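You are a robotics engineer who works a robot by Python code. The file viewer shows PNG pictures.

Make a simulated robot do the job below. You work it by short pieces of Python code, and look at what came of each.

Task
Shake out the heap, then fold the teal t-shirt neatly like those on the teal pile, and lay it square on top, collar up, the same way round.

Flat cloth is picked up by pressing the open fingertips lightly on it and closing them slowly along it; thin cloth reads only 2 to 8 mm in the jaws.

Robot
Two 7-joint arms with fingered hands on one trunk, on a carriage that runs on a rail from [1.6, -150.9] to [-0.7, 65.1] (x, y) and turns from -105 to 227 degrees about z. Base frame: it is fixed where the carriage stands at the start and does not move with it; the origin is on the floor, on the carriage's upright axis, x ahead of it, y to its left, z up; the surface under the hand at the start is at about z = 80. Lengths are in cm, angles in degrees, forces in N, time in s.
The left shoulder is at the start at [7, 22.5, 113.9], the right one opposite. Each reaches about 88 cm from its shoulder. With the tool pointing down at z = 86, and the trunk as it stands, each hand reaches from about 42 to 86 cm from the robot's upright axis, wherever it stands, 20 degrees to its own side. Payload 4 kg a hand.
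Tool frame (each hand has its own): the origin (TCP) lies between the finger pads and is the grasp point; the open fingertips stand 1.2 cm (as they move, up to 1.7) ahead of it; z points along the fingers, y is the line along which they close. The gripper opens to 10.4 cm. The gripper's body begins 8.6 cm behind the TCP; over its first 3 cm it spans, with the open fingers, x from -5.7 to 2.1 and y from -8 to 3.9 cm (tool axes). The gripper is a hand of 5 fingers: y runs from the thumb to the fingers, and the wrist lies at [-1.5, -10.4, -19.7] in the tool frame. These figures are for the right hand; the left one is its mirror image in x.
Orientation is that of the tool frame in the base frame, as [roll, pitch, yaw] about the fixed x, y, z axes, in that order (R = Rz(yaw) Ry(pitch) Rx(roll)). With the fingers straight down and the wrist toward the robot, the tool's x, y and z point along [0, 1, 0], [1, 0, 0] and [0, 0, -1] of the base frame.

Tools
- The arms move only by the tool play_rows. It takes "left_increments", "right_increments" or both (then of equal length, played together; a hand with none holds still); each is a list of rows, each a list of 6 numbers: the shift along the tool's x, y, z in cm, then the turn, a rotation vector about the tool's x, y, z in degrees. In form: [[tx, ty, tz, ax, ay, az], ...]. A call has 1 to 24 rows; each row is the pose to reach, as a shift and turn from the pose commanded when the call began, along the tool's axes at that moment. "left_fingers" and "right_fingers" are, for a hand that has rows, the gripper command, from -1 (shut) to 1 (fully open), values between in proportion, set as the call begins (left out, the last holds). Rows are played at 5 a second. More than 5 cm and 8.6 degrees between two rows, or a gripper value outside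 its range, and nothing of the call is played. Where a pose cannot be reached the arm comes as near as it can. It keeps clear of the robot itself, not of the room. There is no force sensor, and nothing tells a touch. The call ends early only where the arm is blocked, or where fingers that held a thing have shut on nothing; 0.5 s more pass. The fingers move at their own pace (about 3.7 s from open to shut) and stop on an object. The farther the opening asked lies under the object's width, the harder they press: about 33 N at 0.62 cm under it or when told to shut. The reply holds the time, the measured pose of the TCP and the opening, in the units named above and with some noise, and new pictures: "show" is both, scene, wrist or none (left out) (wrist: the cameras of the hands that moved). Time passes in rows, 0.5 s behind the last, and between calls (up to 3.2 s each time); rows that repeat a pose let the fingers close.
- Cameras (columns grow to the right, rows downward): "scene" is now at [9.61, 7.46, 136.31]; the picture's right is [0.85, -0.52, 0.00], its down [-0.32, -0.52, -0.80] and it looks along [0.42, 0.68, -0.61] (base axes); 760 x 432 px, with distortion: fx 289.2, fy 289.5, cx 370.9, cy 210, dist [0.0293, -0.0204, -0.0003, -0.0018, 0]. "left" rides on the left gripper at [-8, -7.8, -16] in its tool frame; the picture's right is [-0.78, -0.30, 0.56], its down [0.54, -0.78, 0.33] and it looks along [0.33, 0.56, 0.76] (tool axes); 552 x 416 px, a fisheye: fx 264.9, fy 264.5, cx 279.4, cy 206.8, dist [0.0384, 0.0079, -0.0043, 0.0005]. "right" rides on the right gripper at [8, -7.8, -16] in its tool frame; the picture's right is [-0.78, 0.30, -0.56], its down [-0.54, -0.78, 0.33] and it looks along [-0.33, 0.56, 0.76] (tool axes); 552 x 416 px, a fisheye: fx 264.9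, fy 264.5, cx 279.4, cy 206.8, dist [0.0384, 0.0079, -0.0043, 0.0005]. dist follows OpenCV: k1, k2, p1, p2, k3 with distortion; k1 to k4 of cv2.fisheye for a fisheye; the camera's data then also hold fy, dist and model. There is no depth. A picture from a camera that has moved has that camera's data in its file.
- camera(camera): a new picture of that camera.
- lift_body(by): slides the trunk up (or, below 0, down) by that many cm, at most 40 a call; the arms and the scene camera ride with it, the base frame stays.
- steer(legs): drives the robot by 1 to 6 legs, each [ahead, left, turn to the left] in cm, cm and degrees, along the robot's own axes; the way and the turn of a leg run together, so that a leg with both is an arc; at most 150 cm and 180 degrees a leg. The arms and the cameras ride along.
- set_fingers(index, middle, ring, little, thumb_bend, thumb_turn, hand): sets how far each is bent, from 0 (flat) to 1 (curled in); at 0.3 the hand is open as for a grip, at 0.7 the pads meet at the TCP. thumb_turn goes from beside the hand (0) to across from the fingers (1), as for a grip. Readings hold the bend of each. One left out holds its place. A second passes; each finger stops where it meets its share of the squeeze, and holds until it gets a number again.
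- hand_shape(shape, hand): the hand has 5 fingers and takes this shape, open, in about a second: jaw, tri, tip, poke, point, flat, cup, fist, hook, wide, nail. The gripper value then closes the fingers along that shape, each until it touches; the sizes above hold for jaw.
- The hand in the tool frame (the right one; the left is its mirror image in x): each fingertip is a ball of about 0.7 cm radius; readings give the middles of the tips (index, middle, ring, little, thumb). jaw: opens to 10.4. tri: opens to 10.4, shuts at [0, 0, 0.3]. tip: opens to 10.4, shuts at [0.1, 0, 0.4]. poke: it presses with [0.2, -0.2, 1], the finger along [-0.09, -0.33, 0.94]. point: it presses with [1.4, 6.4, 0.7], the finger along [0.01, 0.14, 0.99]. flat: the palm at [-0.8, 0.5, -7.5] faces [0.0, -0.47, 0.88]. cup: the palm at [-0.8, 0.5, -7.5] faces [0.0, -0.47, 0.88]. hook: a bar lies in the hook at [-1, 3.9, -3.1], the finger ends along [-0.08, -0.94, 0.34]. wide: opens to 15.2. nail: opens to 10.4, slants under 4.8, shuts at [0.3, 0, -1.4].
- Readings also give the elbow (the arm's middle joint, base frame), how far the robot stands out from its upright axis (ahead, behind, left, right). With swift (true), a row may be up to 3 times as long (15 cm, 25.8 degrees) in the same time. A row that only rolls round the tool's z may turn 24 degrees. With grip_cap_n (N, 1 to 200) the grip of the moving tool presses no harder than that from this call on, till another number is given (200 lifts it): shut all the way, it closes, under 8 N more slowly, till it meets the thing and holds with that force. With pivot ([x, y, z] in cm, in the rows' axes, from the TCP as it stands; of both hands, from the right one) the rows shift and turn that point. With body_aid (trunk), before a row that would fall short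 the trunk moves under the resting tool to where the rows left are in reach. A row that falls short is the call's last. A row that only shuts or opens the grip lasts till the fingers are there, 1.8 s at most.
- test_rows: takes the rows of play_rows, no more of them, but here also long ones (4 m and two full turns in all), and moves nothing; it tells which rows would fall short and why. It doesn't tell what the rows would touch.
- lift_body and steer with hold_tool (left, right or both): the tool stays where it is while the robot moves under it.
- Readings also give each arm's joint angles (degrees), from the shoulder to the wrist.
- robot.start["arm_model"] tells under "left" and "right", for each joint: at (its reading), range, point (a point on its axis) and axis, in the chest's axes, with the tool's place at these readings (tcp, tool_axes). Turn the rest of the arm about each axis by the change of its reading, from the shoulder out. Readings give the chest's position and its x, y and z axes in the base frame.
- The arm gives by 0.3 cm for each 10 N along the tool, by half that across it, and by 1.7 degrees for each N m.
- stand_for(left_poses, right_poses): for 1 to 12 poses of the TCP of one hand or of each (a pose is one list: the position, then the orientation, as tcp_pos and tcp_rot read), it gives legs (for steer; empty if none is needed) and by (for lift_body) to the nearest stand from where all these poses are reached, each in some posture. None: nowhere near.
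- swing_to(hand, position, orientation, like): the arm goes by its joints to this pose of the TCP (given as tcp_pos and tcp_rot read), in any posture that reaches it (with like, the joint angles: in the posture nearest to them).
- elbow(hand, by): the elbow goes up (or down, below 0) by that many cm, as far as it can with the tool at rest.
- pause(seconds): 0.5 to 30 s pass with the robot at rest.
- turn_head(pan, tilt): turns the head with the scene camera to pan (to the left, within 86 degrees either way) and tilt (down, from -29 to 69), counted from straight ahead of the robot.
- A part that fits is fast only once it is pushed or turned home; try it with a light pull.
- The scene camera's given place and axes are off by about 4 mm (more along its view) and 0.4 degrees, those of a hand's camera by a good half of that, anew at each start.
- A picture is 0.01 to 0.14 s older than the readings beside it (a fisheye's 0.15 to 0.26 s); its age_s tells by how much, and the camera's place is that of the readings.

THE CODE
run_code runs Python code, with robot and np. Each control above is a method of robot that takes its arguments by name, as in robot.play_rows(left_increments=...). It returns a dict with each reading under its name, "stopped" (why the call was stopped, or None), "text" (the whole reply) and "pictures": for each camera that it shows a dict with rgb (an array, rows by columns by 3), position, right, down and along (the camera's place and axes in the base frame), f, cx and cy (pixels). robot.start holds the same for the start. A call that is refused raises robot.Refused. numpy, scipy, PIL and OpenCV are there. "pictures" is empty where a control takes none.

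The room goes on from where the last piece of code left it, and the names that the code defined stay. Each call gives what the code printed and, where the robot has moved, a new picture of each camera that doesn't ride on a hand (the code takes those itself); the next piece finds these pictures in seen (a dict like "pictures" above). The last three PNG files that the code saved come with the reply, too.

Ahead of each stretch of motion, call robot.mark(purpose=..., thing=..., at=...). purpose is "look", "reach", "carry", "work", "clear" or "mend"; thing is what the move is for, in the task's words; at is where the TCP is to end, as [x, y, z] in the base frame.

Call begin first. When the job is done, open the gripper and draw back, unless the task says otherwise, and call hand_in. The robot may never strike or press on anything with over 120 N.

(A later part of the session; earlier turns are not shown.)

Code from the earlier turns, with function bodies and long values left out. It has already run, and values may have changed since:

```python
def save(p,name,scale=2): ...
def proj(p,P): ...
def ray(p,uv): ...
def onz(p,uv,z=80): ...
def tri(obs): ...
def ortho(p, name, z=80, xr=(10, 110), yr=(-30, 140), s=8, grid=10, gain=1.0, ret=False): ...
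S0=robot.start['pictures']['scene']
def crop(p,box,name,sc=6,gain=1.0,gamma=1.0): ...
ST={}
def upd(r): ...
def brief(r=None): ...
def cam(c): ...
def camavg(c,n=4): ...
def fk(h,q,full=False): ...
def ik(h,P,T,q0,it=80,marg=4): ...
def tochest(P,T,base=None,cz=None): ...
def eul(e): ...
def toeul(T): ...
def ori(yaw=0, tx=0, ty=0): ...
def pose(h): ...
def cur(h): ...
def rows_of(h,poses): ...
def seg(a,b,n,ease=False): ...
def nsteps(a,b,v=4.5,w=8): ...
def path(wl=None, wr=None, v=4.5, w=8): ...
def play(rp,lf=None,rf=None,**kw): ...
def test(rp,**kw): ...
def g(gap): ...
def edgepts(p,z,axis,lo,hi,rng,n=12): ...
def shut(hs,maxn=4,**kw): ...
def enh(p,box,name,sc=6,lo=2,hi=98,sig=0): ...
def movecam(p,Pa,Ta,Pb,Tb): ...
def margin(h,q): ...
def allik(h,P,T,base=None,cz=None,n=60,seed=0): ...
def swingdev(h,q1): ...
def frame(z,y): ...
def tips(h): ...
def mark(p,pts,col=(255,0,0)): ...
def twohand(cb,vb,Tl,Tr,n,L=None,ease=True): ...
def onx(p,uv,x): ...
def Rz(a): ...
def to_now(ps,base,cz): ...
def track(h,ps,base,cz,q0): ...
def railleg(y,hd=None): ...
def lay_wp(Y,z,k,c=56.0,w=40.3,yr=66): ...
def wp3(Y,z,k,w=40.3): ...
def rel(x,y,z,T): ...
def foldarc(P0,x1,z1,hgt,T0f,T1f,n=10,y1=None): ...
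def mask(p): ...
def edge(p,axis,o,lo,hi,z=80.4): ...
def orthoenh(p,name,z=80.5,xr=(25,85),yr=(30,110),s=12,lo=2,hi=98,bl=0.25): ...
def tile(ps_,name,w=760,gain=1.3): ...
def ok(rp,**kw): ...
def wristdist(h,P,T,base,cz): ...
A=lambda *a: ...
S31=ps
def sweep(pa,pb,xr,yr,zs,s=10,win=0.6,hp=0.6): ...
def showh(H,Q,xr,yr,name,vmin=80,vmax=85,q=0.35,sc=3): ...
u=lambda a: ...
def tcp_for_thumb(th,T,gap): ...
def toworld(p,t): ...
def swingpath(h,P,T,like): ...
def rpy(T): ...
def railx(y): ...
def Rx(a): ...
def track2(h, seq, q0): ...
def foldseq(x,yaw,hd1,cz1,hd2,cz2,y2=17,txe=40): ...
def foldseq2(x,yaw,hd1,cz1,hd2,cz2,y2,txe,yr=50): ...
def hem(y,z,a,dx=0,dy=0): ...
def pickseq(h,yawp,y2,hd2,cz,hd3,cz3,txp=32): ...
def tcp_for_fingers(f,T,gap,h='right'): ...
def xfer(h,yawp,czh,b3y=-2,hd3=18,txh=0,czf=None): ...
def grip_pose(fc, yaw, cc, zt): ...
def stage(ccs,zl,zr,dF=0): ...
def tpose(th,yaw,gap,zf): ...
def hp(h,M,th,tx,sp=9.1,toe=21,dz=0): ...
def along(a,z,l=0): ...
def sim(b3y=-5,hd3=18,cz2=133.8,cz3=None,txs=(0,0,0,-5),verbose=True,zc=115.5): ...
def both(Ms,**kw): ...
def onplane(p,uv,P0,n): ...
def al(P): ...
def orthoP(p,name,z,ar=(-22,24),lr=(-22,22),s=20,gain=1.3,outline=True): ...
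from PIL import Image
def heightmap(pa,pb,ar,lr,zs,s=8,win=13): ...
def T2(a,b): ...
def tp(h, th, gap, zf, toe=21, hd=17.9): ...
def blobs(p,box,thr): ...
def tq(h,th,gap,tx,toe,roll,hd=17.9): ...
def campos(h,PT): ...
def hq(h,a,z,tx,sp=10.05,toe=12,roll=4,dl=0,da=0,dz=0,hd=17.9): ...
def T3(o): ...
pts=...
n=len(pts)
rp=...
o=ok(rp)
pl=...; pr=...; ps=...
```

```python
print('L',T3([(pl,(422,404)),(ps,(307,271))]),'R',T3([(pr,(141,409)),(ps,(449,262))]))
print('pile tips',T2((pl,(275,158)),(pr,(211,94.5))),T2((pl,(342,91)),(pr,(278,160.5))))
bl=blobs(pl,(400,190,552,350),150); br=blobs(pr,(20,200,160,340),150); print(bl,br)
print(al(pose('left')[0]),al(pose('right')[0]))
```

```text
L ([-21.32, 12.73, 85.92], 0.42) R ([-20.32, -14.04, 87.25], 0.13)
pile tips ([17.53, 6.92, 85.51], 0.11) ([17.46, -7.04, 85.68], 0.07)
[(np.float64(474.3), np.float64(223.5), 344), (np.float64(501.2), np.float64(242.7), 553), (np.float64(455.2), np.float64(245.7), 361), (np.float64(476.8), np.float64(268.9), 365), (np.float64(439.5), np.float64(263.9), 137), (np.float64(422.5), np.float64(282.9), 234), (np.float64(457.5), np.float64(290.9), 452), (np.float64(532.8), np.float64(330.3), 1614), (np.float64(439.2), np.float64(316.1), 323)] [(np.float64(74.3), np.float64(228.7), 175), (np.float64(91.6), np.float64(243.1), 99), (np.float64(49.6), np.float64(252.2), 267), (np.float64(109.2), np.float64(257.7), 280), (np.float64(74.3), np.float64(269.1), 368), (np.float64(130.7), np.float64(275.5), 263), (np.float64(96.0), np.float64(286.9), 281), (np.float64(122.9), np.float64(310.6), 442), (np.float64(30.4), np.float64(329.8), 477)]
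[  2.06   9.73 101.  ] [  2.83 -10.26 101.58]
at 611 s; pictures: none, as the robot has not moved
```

```python
robot.mark(purpose='carry',thing='folded teal t-shirt',at=[round(float(x),1) for x in along(10.3,89.8)])
pts=[(2.8,101.0),(3.6,100.0),(4.7,98.6),(5.9,97.0),(7.0,95.4),(8.1,93.8),(9.0,92.3),(9.7,91.0),(10.15,90.2),(10.3,89.8)]
n=len(pts)
rp={h:[hq(h,a,z,-16-2*(i+1)/n,dl=-0.3+0.6*(i+1)/n,dz=-0.6*(1-(i+1)/n),da=-0.8*(1-(i+1)/n)) for i,(a,z) in enumerate(pts)] for h in ['left','right']}
o=ok(rp); print(o)
if o[0]:
    play(rp)
    brief(); print(np.round(ST['left_fingertips'],2)[[0,1,4]],np.round(ST['right_fingertips'],2)[[0,1,4]])
    ps=camavg('scene',4); pl=camavg('left',3); pr=camavg('right',3)
    crop(pl,(220,0,552,416),'l.png',2.6,1.7)
    crop(pr,(0,0,340,416),'r.png',2.6,1.7)
    crop(ps,(280,100,480,280),'s.png',5.6,1.5)
```

```text
(True, 'every row is in reach')
t 612.9 stopped None base [0.19, -4.87, 17.9] chest [0.02, -4.6, 114.05]
  left [63.87, 26.23, 89.75] [-162.2, 4.0, 96.1] gap 0.0 q [91.4, 17.1, -98.5, 53.4, 91.3, -65.3, 26.1] elb [28.8, 36.8, 114.6]
  right [70.01, 7.25, 89.82] [-162.3, -4.1, 119.7] gap 0.0 q [84.0, 17.7, -81.7, 53.7, 77.4, -72.6, 24.9] elb [47.4, -21.8, 110.9]
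[[-0.71  0.27  0.37]
 [ 1.17  0.12  0.5 ]
 [-0.18 -1.69  0.25]] [[ 0.75  0.48  0.5 ]
 [-1.08  0.18  0.44]
 [ 0.08 -1.44  0.29]]
at 614 s; pictures: scene, l.png, r.png, s.png
```

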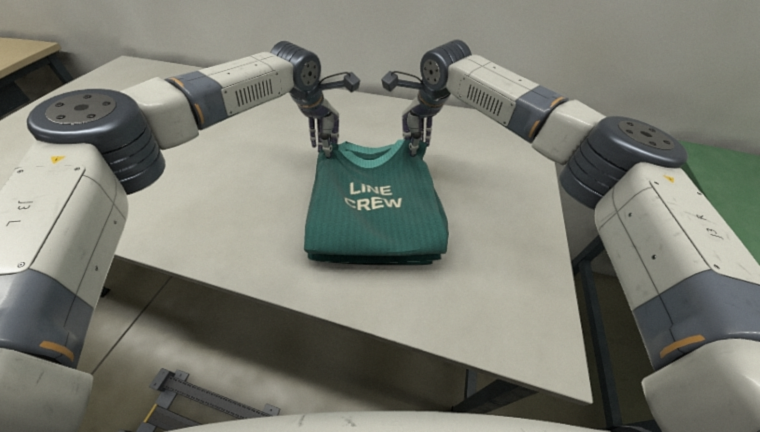

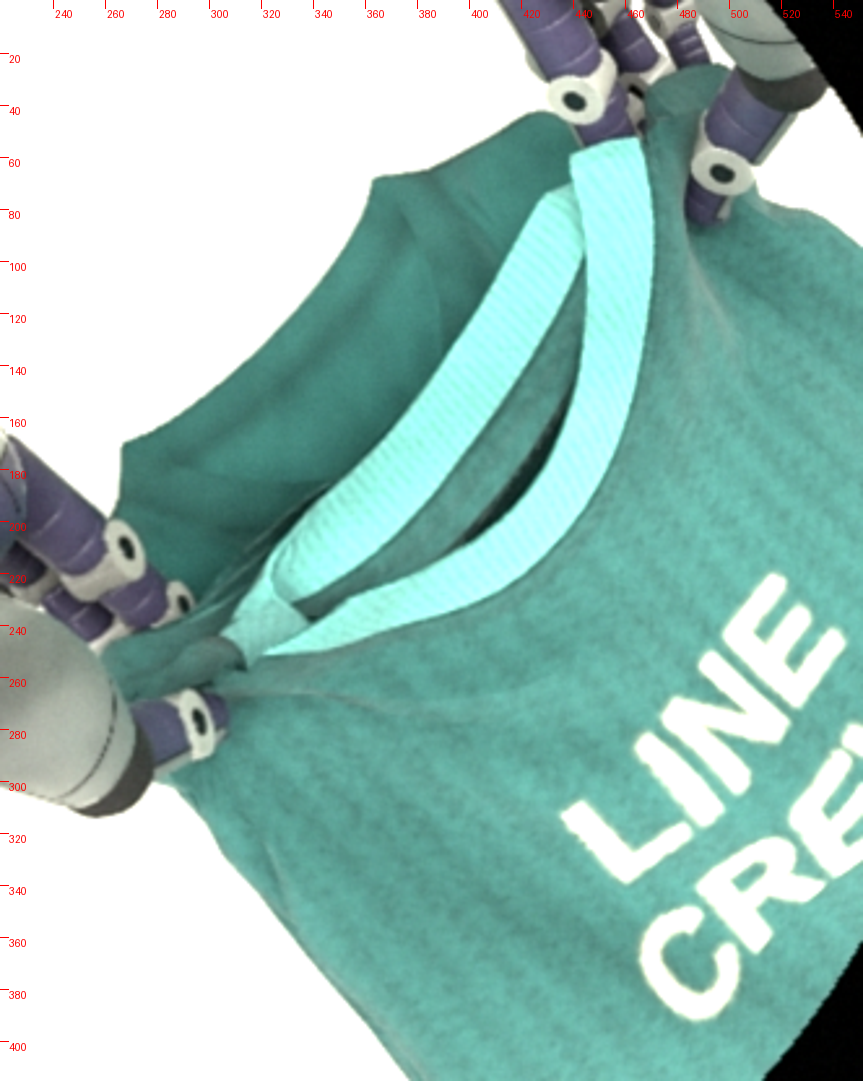

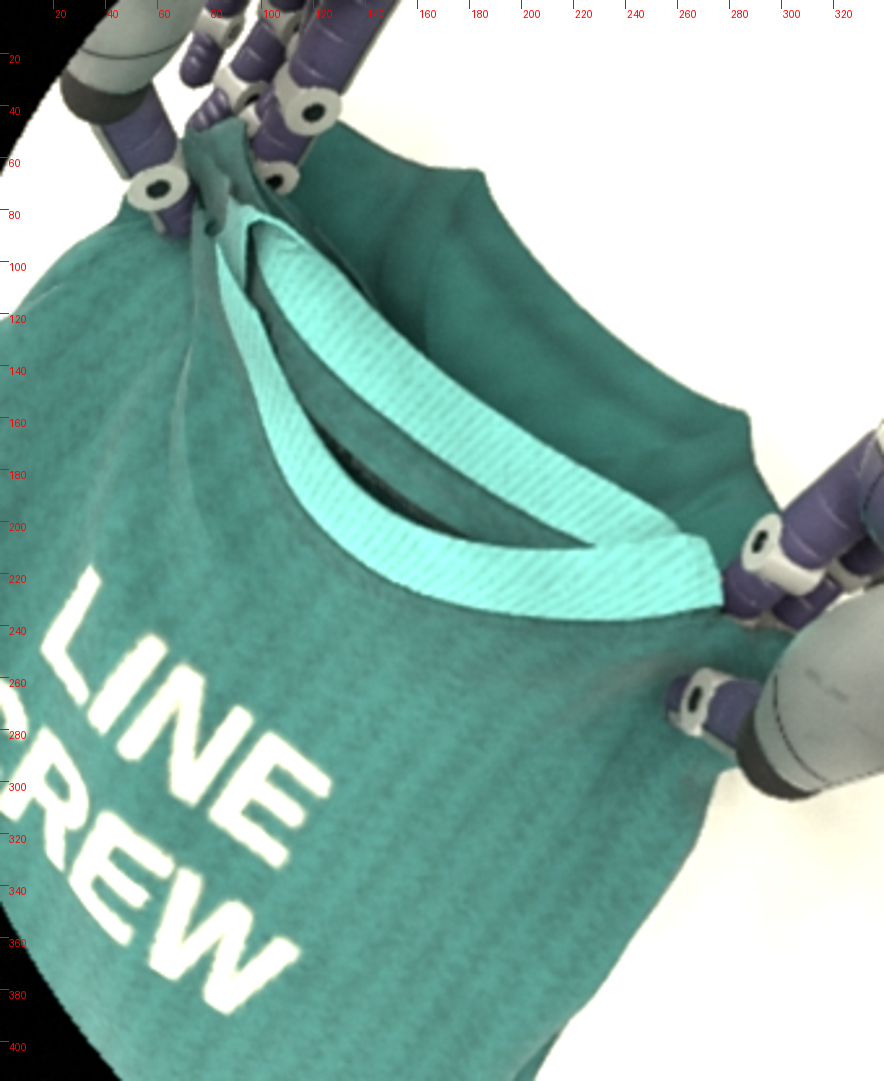

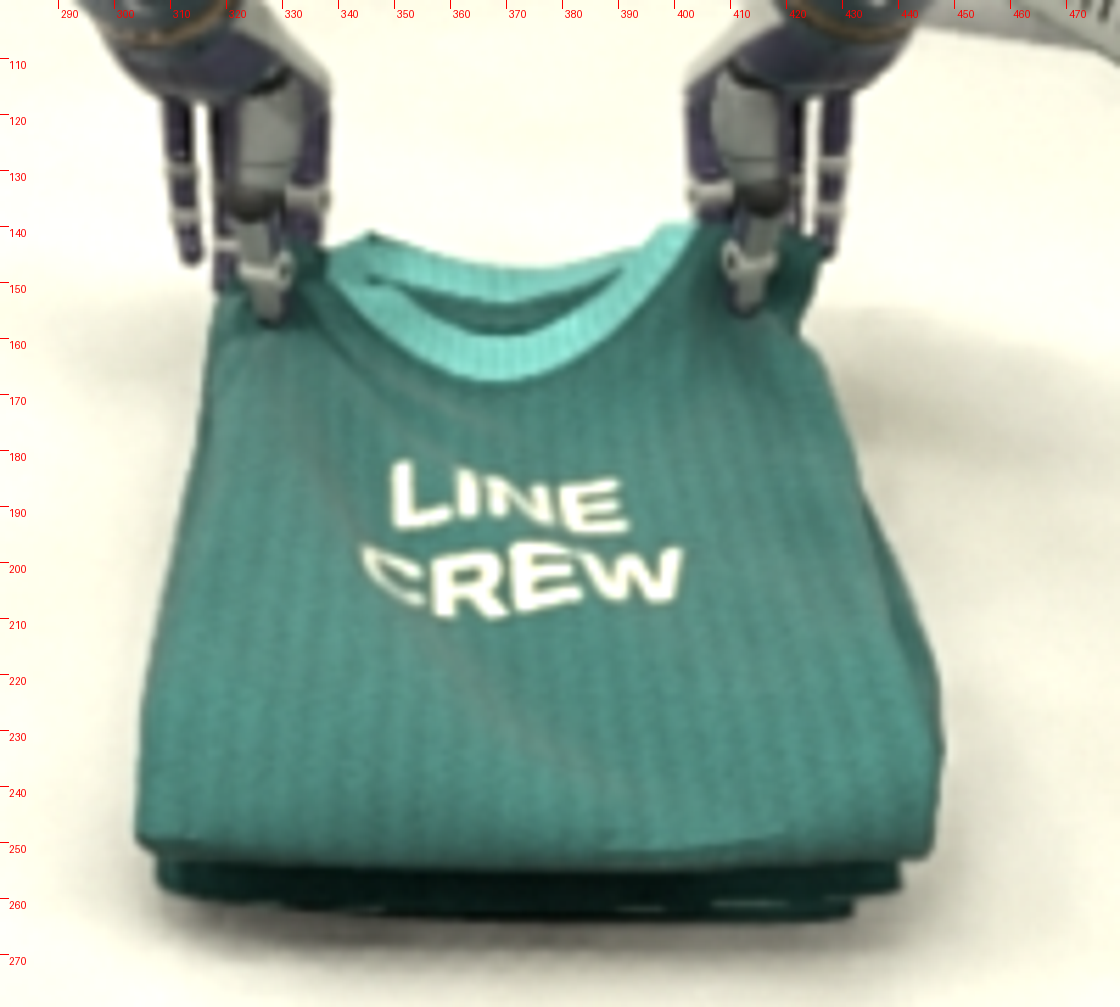

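```python
print([al(onz(ps,uv,86.5)).tolist() for uv in [(304,249),(370,254),(446,252),(448,232),(305,230)]])
robot.mark(purpose='carry',thing='folded teal t-shirt',at=[round(float(x),1) for x in along(11.8,88.2)])
pts=[(10.55,89.6),(11.0,89.2),(11.45,88.7),(11.75,88.3),(11.8,88.2)]
n=len(pts)
rp={h:[hq(h,a,z,-18+4*(i+1)/n,dl=0.4,da=-0.5*(i+1)/n) for i,(a,z) in enumerate(pts)] for h in ['left','right']}
o=ok(rp); print(o); play(rp)
thL=al(tips('left')[4]); thR=al(tips('right')[4]); print(thL,thR)
D={'left':tq('left',(thL[0],thL[1]+0.2,88.6),6.8,0,12,4),'right':tq('right',(thR[0],thR[1]-0.2,88.6),6.8,0,12,4)}
robot.mark(purpose='clear',thing='folded teal t-shirt',at=[round(float(x),1) for x in (D['left'][0]+D['right'][0])/2])
rp={h:seg(cur(h),D[h],12) for h in D}; o=ok(rp); print(o, al(campos('left',D['left'])),al(campos('right',D['right']))); play(rp,lf=g(6.8),rf=g(6.8))
brief(); print([al(x).tolist() for x in tips('left')]); print([al(x).tolist() for x in tips('right')])
ps=camavg('scene',4); pl=camavg('left',3); pr=camavg('right',3)
crop(pl,(220,30,552,350),'l.png',3.3,1.7)
crop(pr,(0,30,340,350),'r.png',3.3,1.7)
crop(ps,(280,100,480,280),'s.png',5.6,1.5)
```

```text
[[-16.78, 13.48, 86.5], [-17.96, 0.64, 86.5], [-17.54, -14.05, 86.5], [-12.81, -15.26, 86.5], [-12.23, 13.94, 86.5]]
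(True, 'every row is in reach')
[ 9.81 10.61 88.44] [10.6  -9.86 88.27]
(True, 'every row is in reach') [  4.87   4.86 105.42] [  5.66  -4.11 105.42]
t 618.5 stopped None base [0.19, -4.87, 17.9] chest [0.02, -4.6, 113.89]
  left [67.46, 26.98, 88.87] [179.9, 4.2, 95.7] gap 6.79 q [91.4, 22.3, -103.3, 64.1, 77.3, -45.9, 39.7] elb [27.0, 39.4, 114.2]
  right [74.18, 9.09, 88.82] [179.9, -4.1, 120.0] gap 6.76 q [81.4, 21.8, -83.7, 61.0, 65.8, -54.5, 33.3] elb [47.3, -24.3, 109.3]
[[17.72, 8.5, 88.5], [18.18, 10.12, 88.51], [18.4, 11.67, 88.72], [18.98, 13.14, 89.93], [9.79, 10.78, 88.54]]
[[18.61, -7.74, 88.45], [19.0, -9.34, 88.41], [19.4, -11.12, 88.62], [19.81, -12.57, 89.68], [10.62, -10.01, 88.59]]
at 618 s; pictures: scene, l.png, r.png, s.png
```

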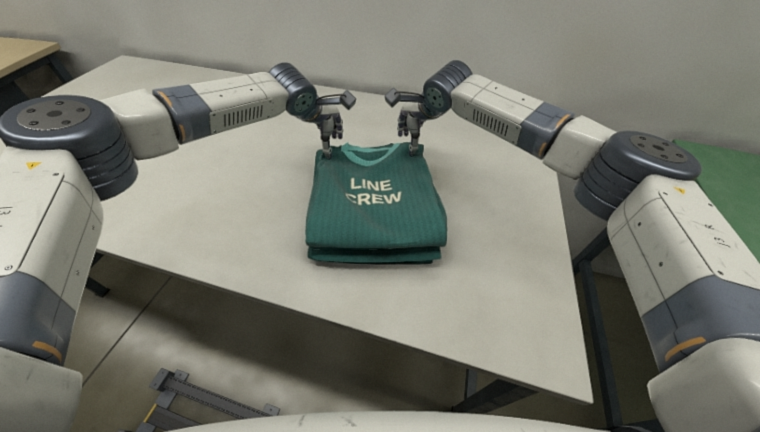

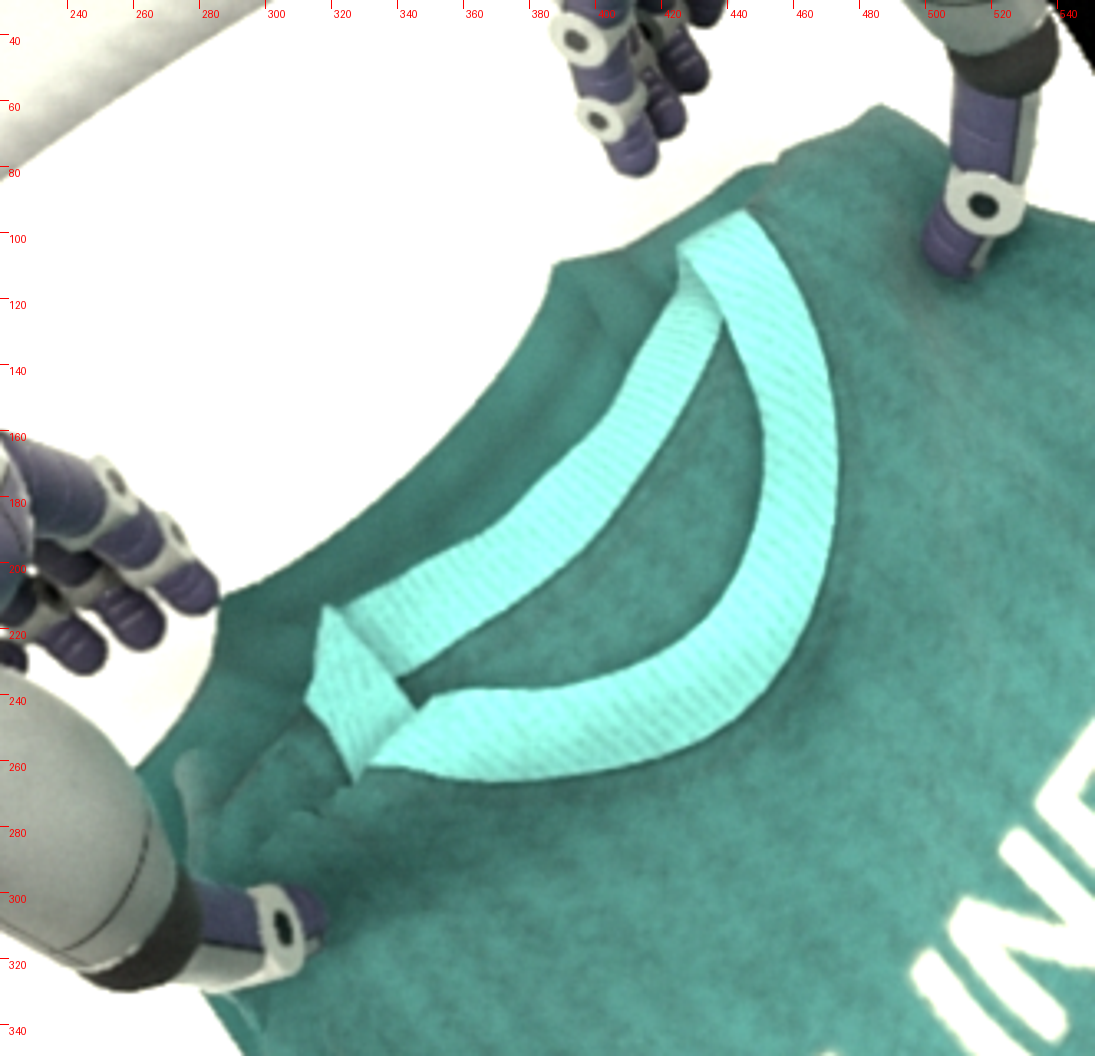

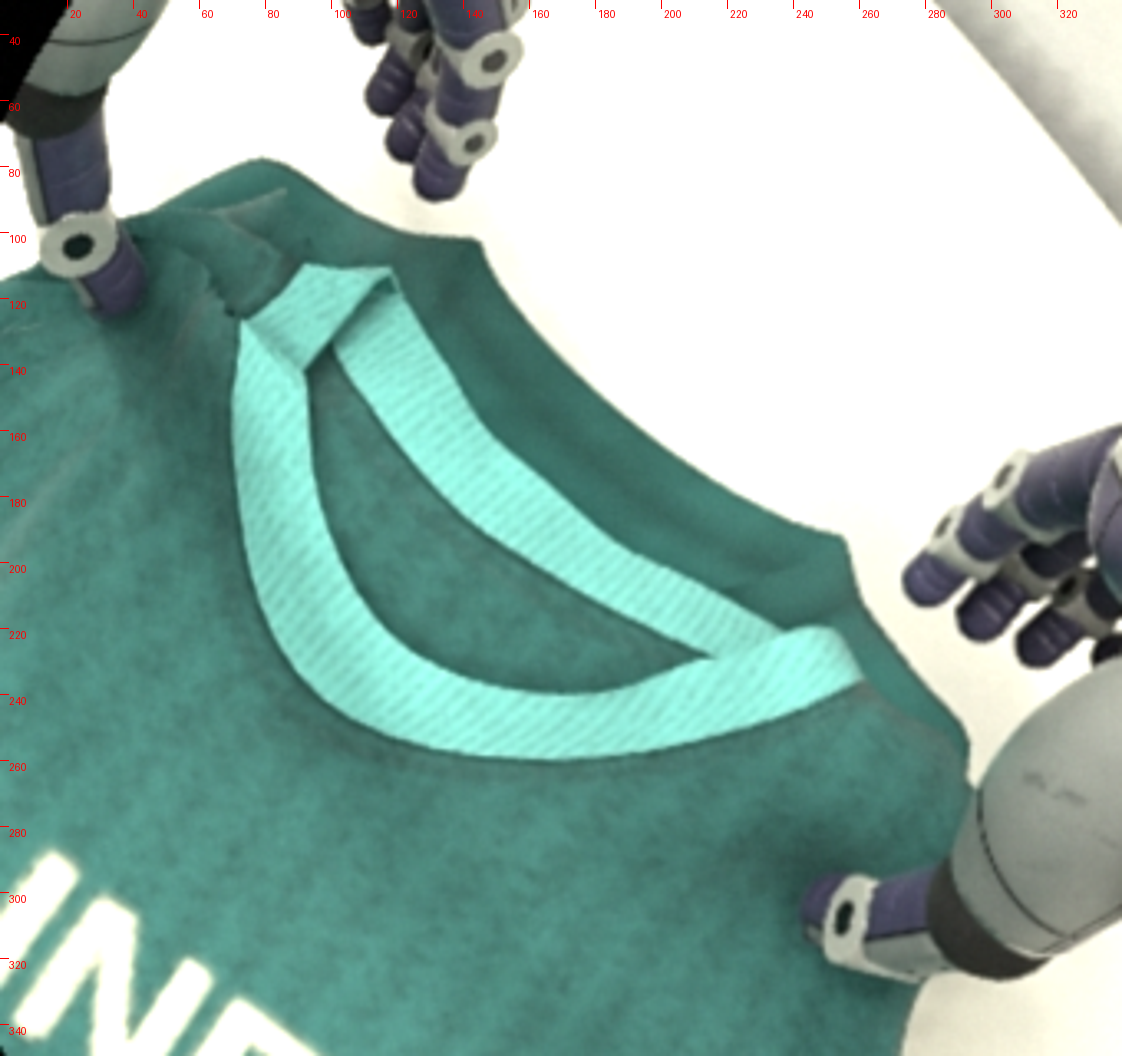

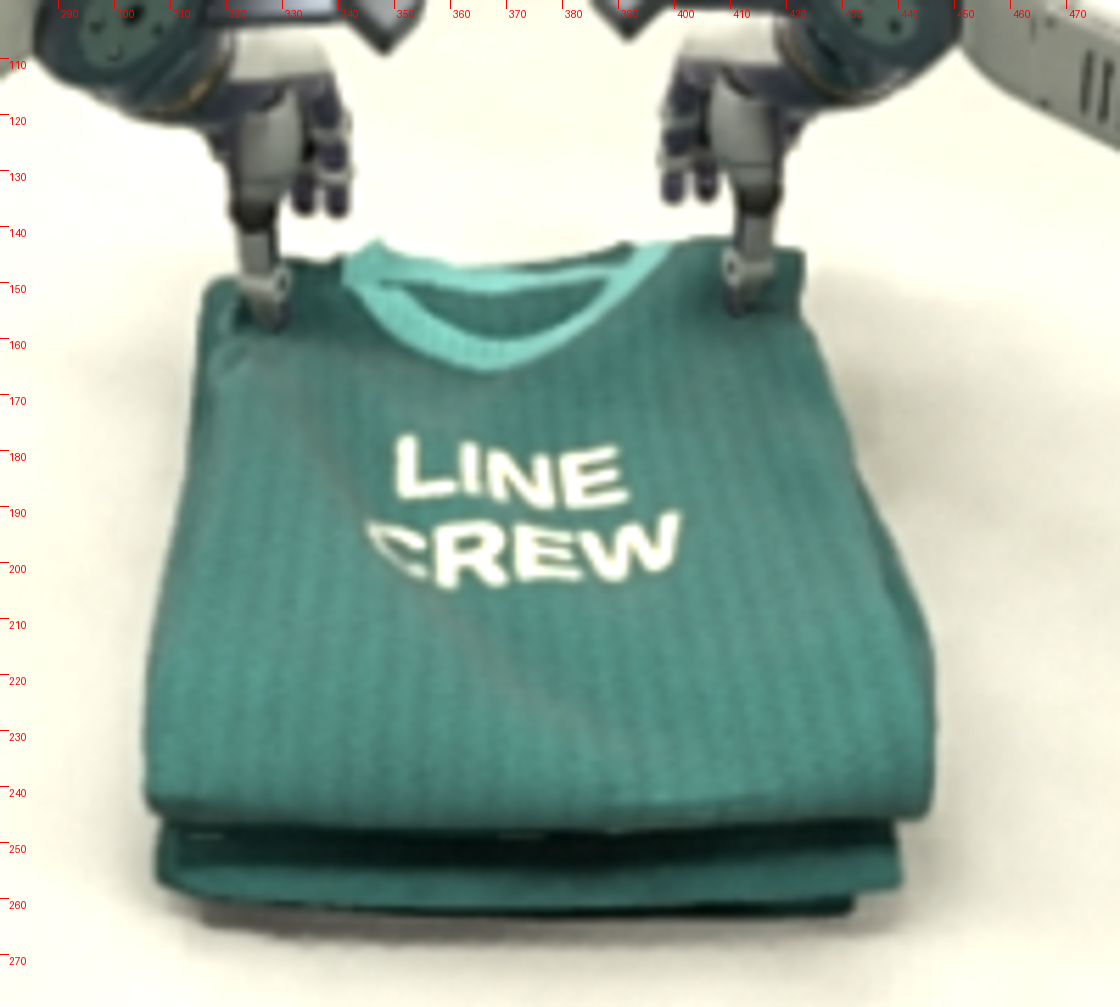

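```python
pl=camavg('left',5); pr=camavg('right',5); ps=camavg('scene',6)
print('R tip',T2((pl,(425,104.5)),(pr,(244,220))),'R seam',T2((pl,(445,93.5)),(pr,(260,236))))
print('L tip',T2((pl,(318,213)),(pr,(117,111))),'L seam',T2((pl,(312,241)),(pr,(92,110))))
print('pile tips',T2((pl,(286,210.5)),(pr,(144,102.5))),T2((pl,(388,109.5)),(pr,(255,192))))
for z in [86.5,87.5,88.5]:
    print(z,[al(onz(ps,uv,z)).tolist() for uv in [(306,243),(370,247.5),(445,244),(446,220),(305.5,225),(313,180),(431,180),(316,151),(423,145)]])
orthoP(pl,'a.png',88,ar=(0,21),lr=(-16,16),s=21,gain=1.7); orthoP(pr,'b.png',88,ar=(0,21),lr=(-16,16),s=21,gain=1.7)
a=Image.open('a.png');b=Image.open('b.png');I=Image.new('RGB',(a.width*2,a.height));I.paste(a,(0,0));I.paste(b,(a.width,0));I.save('l.png')
orthoP(ps,'s.png',88,s=20)
crop(pr,(10,65,150,165),'r.png',8,2.2)
```

```text
R tip ([15.23, -5.8, 88.94], 0.01) R seam ([14.54, -7.29, 89.56], 0.16)
L tip ([14.03, 5.99, 90.05], 0.11) L seam ([12.94, 7.53, 89.6], 0.11)
pile tips ([19.59, 8.58, 85.01], 0.09) ([19.95, -5.34, 85.69], 0.14)
86.5 [[-15.5, 13.26, 86.5], [-16.59, 0.65, 86.5], [-15.81, -14.11, 86.5], [-9.83, -15.32, 86.5], [-11.07, 13.99, 86.5], [2.21, 14.11, 86.5], [2.16, -13.79, 86.5], [12.95, 14.67, 86.5], [15.41, -13.46, 86.5]]
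87.5 [[-16.16, 12.99, 87.5], [-17.22, 0.65, 87.5], [-16.46, -13.8, 87.5], [-10.61, -14.99, 87.5], [-11.82, 13.71, 87.5], [1.18, 13.83, 87.5], [1.13, -13.5, 87.5], [11.7, 14.37, 87.5], [14.11, -13.16, 87.5]]
88.5 [[-16.82, 12.73, 88.5], [-17.86, 0.65, 88.5], [-17.12, -13.5, 88.5], [-11.39, -14.66, 88.5], [-12.57, 13.43, 88.5], [0.15, 13.54, 88.5], [0.1, -13.2, 88.5], [10.44, 14.08, 88.5], [12.8, -12.87, 88.5]]
at 618 s; pictures: l.png, s.png, r.png
```

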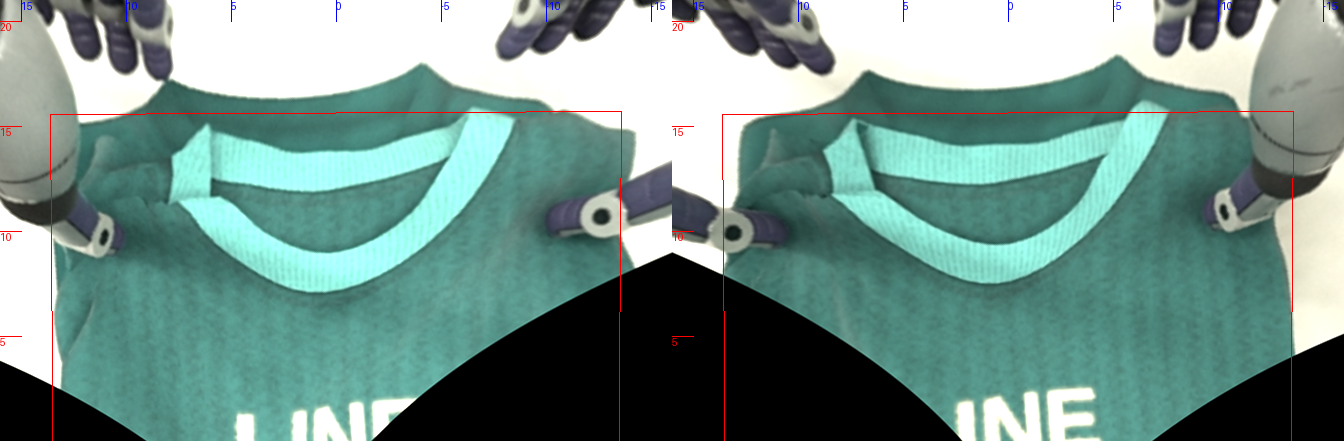

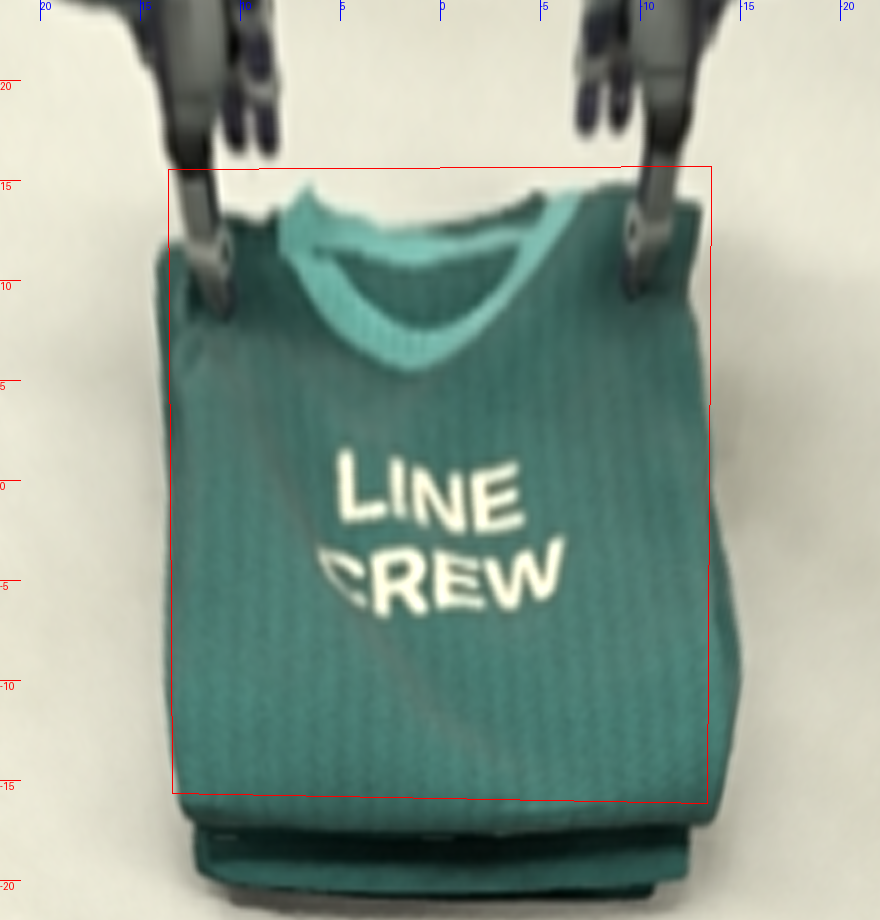

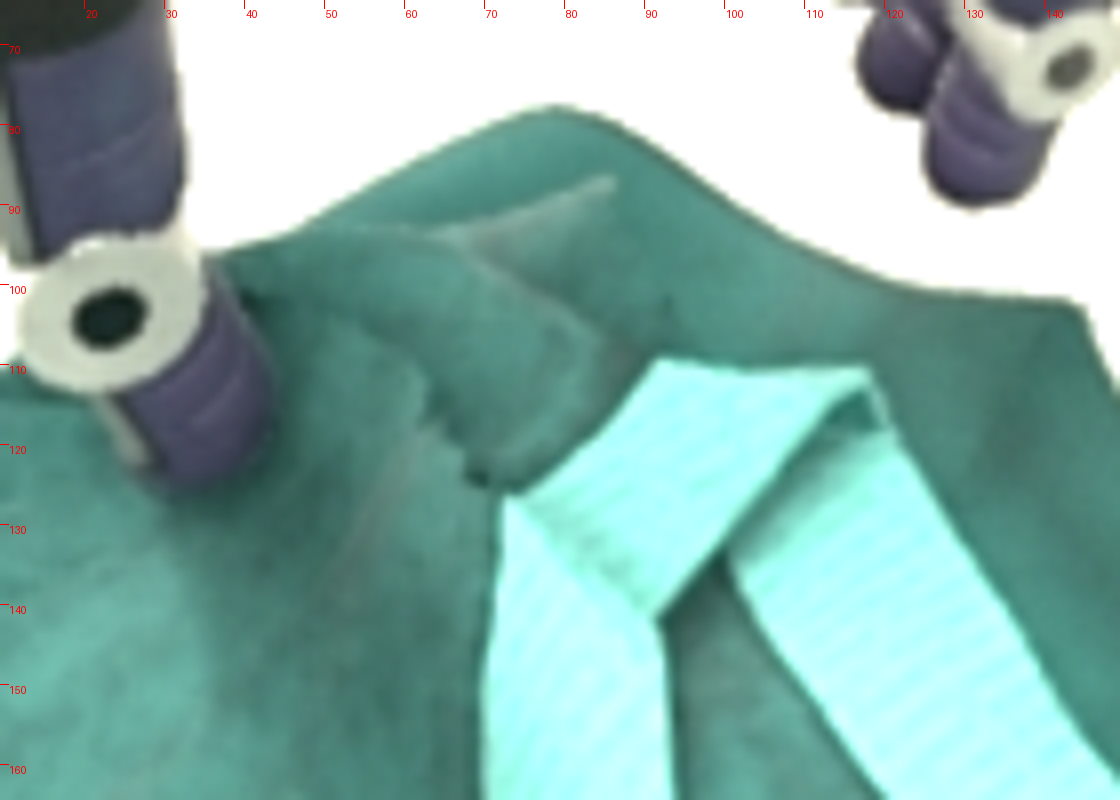

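```python
from scipy.spatial.transform import Rotation as Rot
def fake(p,h,pos,rot):
    P,T=pose(h); Tn=Rot.from_euler('xyz',rot,degrees=True).as_matrix(); D=Tn@T.T
    q=dict(p); q['position']=np.array(pos)+D@(np.array(p['position'])-P)
    for k in ['right','down','along']: q[k]=D@np.array(p[k])
    return q
fl=fake(pl,'left',[63.87,26.23,89.75],[-162.2,4.0,96.1]); fr=fake(pr,'right',[70.01,7.25,89.82],[-162.3,-4.1,119.7])
print('t614 tips',T2((fl,(266.5,170.5)),(fr,(184.5,66))),T2((fl,(363,68.5)),(fr,(287,158.5))))
print('now corners: L',al(onz(pr,(79,78),84.6)),' R',al(onz(pr,(292,252),84.6)))
print('t614 L corner',al(onz(fr,(125,45),84.6)),'R',al(onz(fl,(428,43),84.6)))
crop(ps,(295,225,455,275),'s.png',9,2.4)
crop(S31,(585,170,760,380),'l.png',5,2.0)
crop(S0,(450,300,600,432),'r.png',7,2.0)
```

```text
t614 tips ([18.62, 7.94, 84.81], 0.02) ([18.84, -6.0, 85.46], 0.06)
now corners: L [16.83 15.76 84.6 ]  R [ 18.53 -11.77  84.6 ]
t614 L corner [15.84 14.28 84.6 ] R [ 16.31 -13.36  84.6 ]
at 618 s; pictures: s.png, l.png, r.png
```

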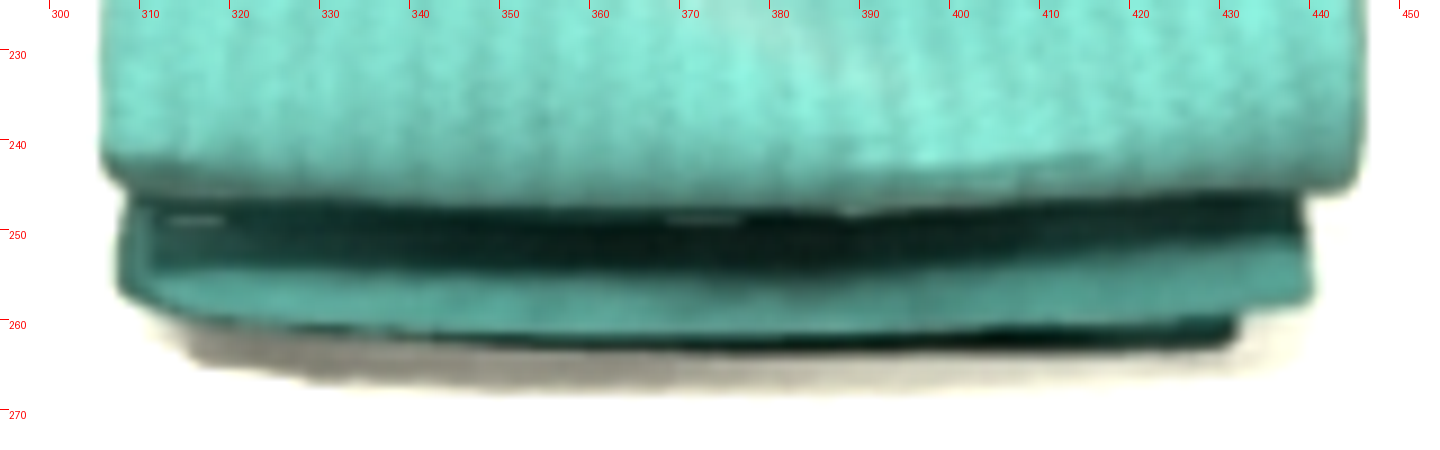

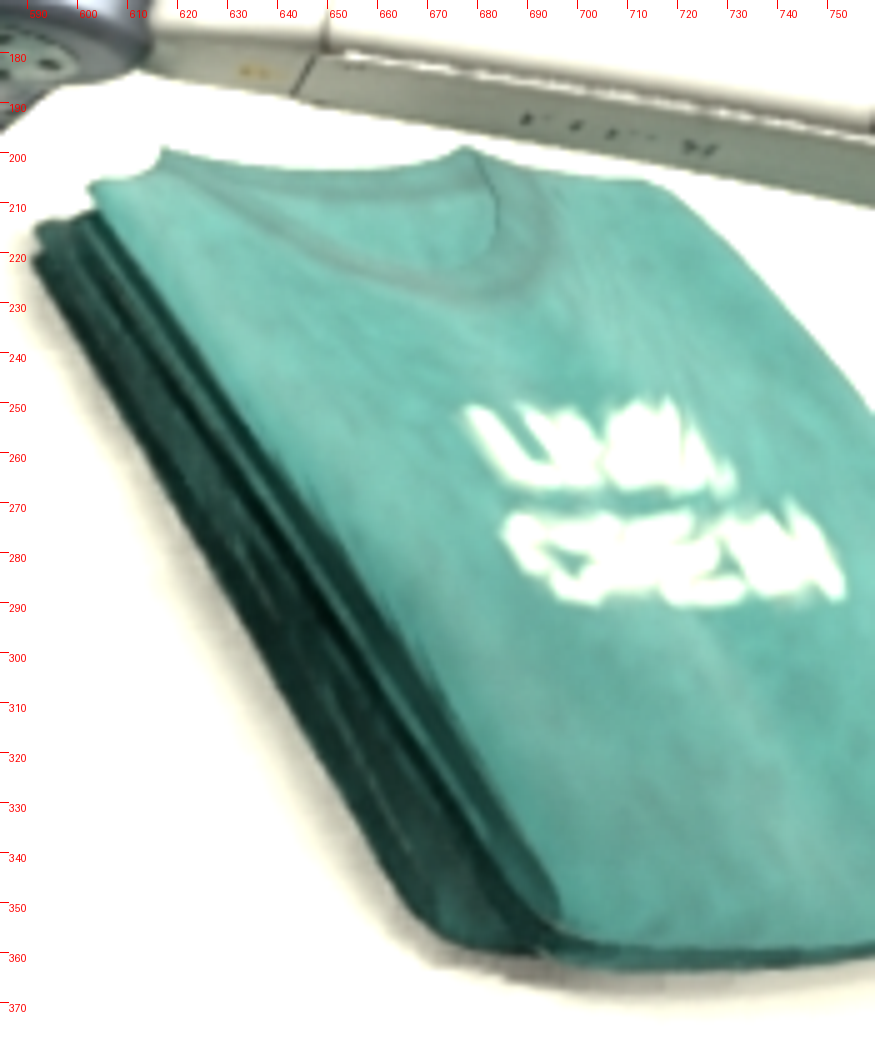

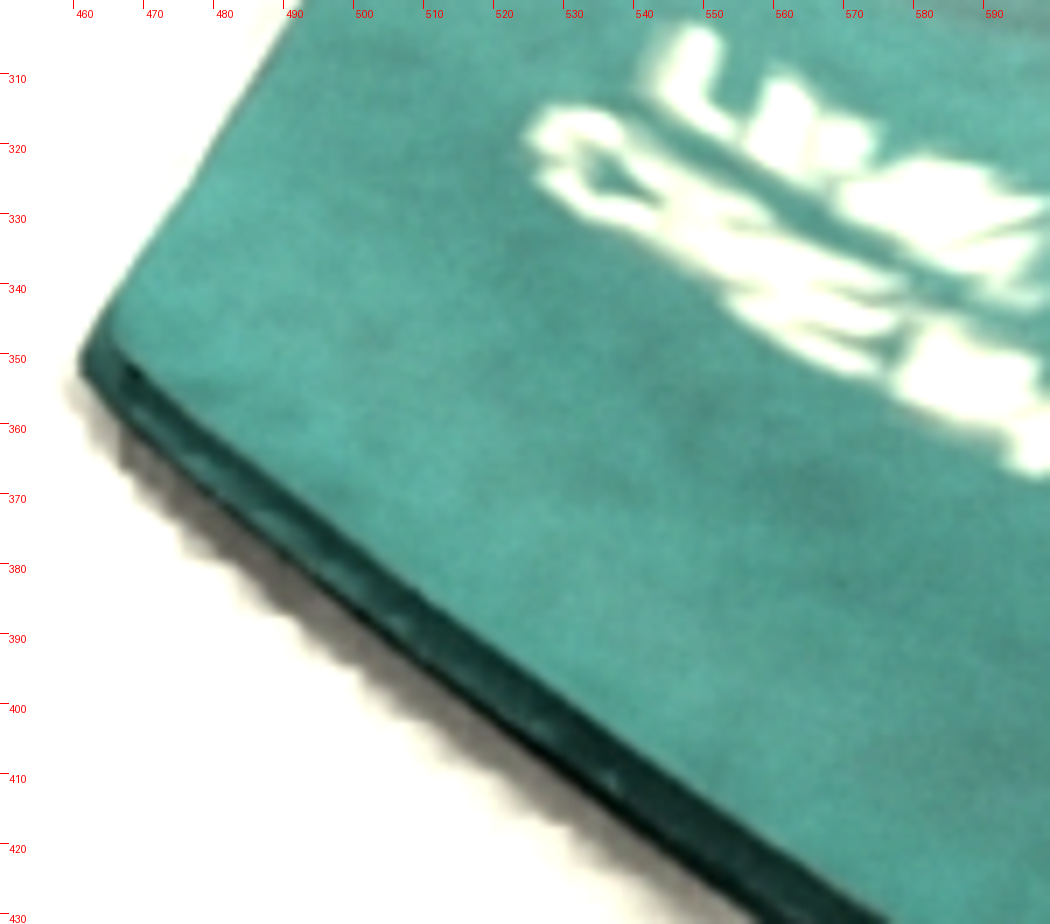

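```python
tL=(9.9,10.7); tR=(10.6,-10.0)
B1={'left':tq('left',(tL[0],tL[1],87.15),6.8,-5.5,10,7),'right':tq('right',(tR[0],tR[1],87.2),6.8,-5.5,10,7)}
robot.mark(purpose='mend',thing='folded teal t-shirt, collar end',at=[round(float(x),1) for x in (B1['left'][0]+B1['right'][0])/2])
rp={h:seg(cur(h),B1[h],4,ease=True) for h in B1}; print(ok(rp)); play(rp)
print([al(x).tolist() for x in tips('left')]); print([al(x).tolist() for x in tips('right')])
pl=camavg('left',3); pr=camavg('right',3)
crop(pl,(220,30,552,350),'l.png',3.3,1.7)
crop(pr,(0,30,340,350),'r.png',3.3,1.7)
```

```text
(True, 'every row is in reach')
[[17.87, 8.66, 86.6], [18.07, 10.27, 86.42], [18.47, 11.85, 86.65], [19.13, 13.37, 87.74], [9.92, 10.72, 87.37]]
[[18.55, -7.84, 86.46], [18.9, -9.45, 86.34], [19.26, -11.24, 86.45], [19.73, -12.73, 87.42], [10.56, -9.92, 87.33]]
at 620 s; pictures: scene, l.png, r.png
```

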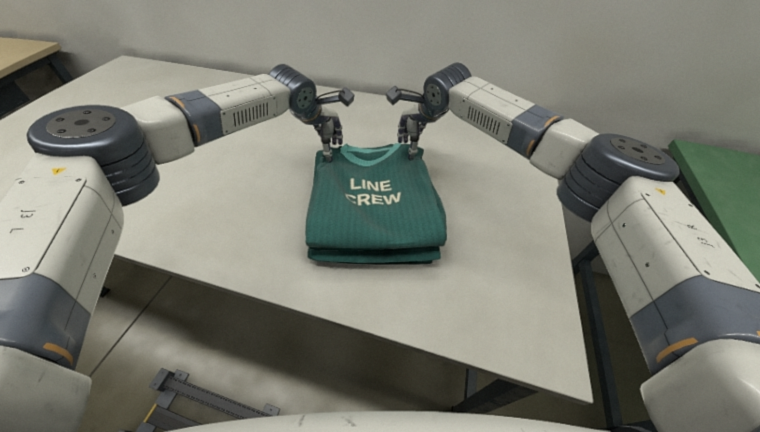

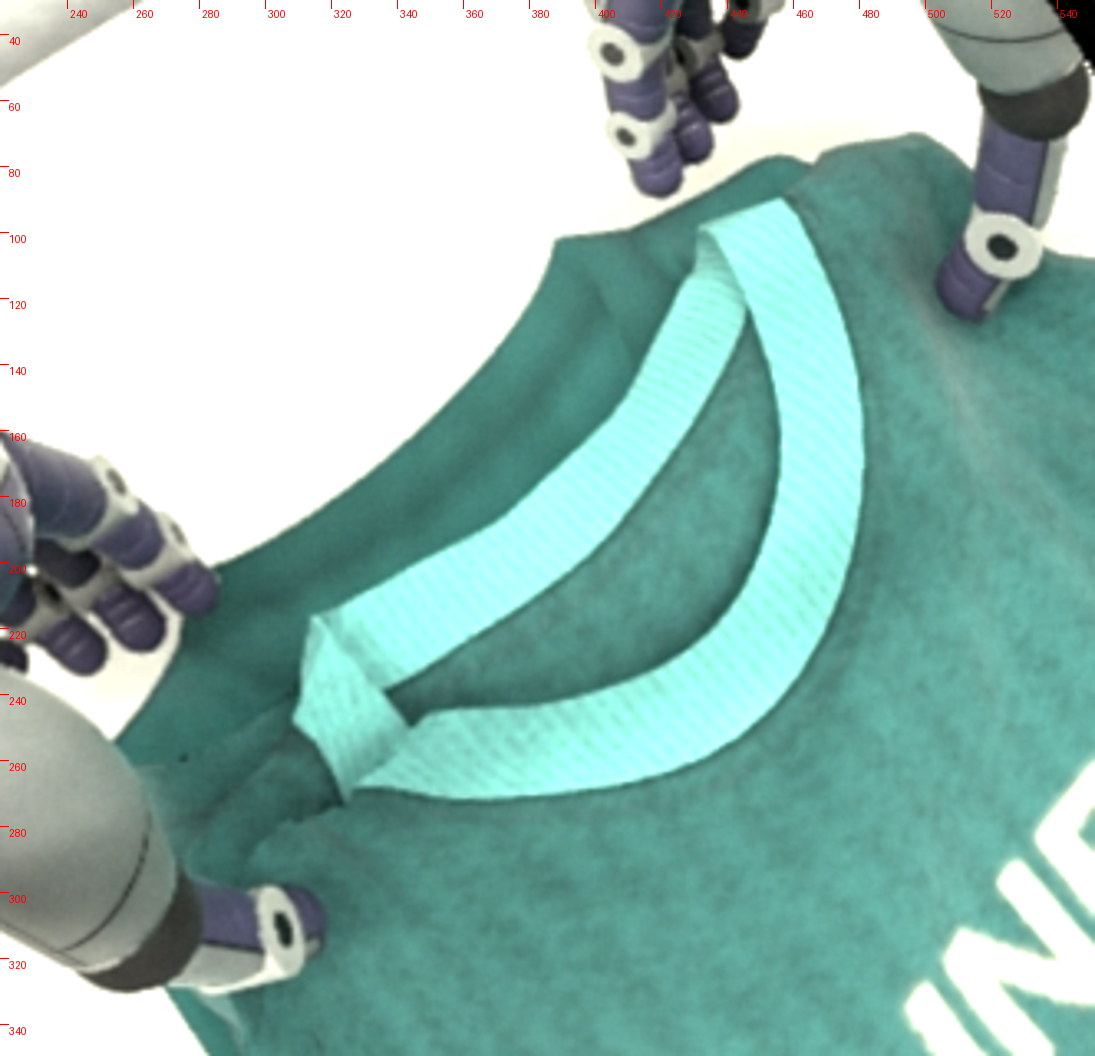

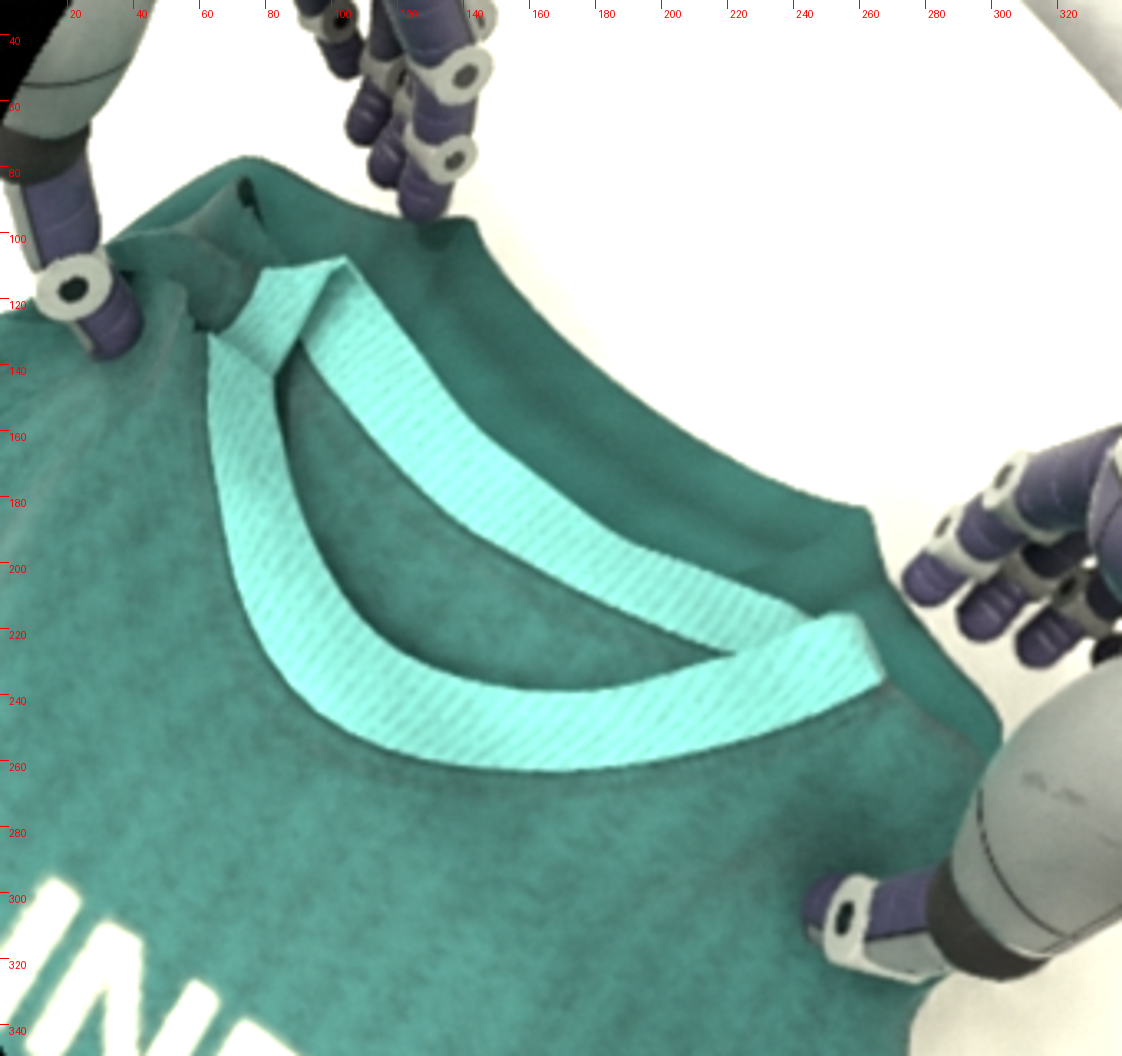

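```python
rp={'left':[],'right':[]}
n=12
for i in range(1,n+1):
    gp=max(6.8-0.57*i,0); zt=87.0-0.35*i/n
    tx=max(-15,np.degrees(np.arcsin(np.clip((86.0-0.15*i/n-zt+0.1)/(gp+1.6),-1,1))))
    rp['left'].append(tq('left',(tL[0]+0.3*i/n,tL[1],zt-0.08),gp,tx,10,6))
    rp['right'].append(tq('right',(tR[0]+0.3*i/n,tR[1],zt),gp,tx,10,6))
print(ok(rp))
play(rp,lf=-1,rf=-1)
shut(['left','right'],1)
cL=al(cur('left')[0]); cR=al(cur('right')[0]); print(cL,cR)
SP=(cL[1]-cR[1])/2; DA=cL[0]-cR[0]; DL=(cL[1]+cR[1])/2
pts=[(11.1,87.2),(11.0,88.4),(10.8,90.0),(10.6,91.5),(10.5,92.2)]
rp={h:[hq(h,a,z,-14,sp=SP-0.05*(i+1)/5,da=DA,dl=DL,toe=10+2*(i+1)/5,roll=6-2*(i+1)/5) for i,(a,z) in enumerate(pts)] for h in ['left','right']}
play(rp)
brief(); print(np.round(ST['left_fingertips'],2)[[0,1,4]],np.round(ST['right_fingertips'],2)[[0,1,4]])
ps=camavg('scene',3); pl=camavg('left',3); pr=camavg('right',3)
crop(pl,(220,0,552,350),'l.png',3.1,1.7)
crop(pr,(0,0,340,350),'r.png',3.1,1.7)
crop(ps,(280,100,480,280),'s.png',5.6,1.5)
```

```text
(True, 'every row is in reach')
left gap 0.0 [0.72, 0.72, 0.72, 0.47, 0.59, 1.0] [[-0.71, -0.23, 0.23], [1.24, -0.21, 0.32], [2.68, -0.12, 0.04], [4.28, 3.66, -1.07], [-0.04, -2.04, 0.2]]
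right gap 0.04 [0.71, 0.72, 0.72, 0.46, 0.59, 1.0] [[0.57, 0.09, 0.33], [-1.18, -0.15, 0.4], [-2.73, -0.04, -0.03], [-4.35, 4.03, -1.28], [0.12, -1.95, 0.26]]
[11.04 10.56 86.65] [11.74 -9.86 86.73]
t 625.4 stopped None base [0.19, -4.88, 17.9] chest [0.02, -4.61, 113.86]
  left [63.68, 26.39, 92.22] [-166.0, 4.3, 96.1] gap 0.0 q [95.1, 20.5, -100.7, 60.2, 91.0, -62.5, 30.1] elb [27.6, 38.5, 116.4]
  right [70.63, 7.33, 92.18] [-166.2, -4.1, 120.0] gap 0.0 q [86.2, 19.9, -82.4, 57.6, 77.1, -70.9, 26.9] elb [47.6, -23.1, 112.0]
[[-0.61 -0.14  0.27]
 [ 1.06 -0.21  0.32]
 [-0.05 -1.93  0.23]] [[ 0.57  0.09  0.33]
 [-1.11 -0.11  0.47]
 [ 0.04 -1.89  0.22]]
at 625 s; pictures: scene, l.png, r.png, s.png
```

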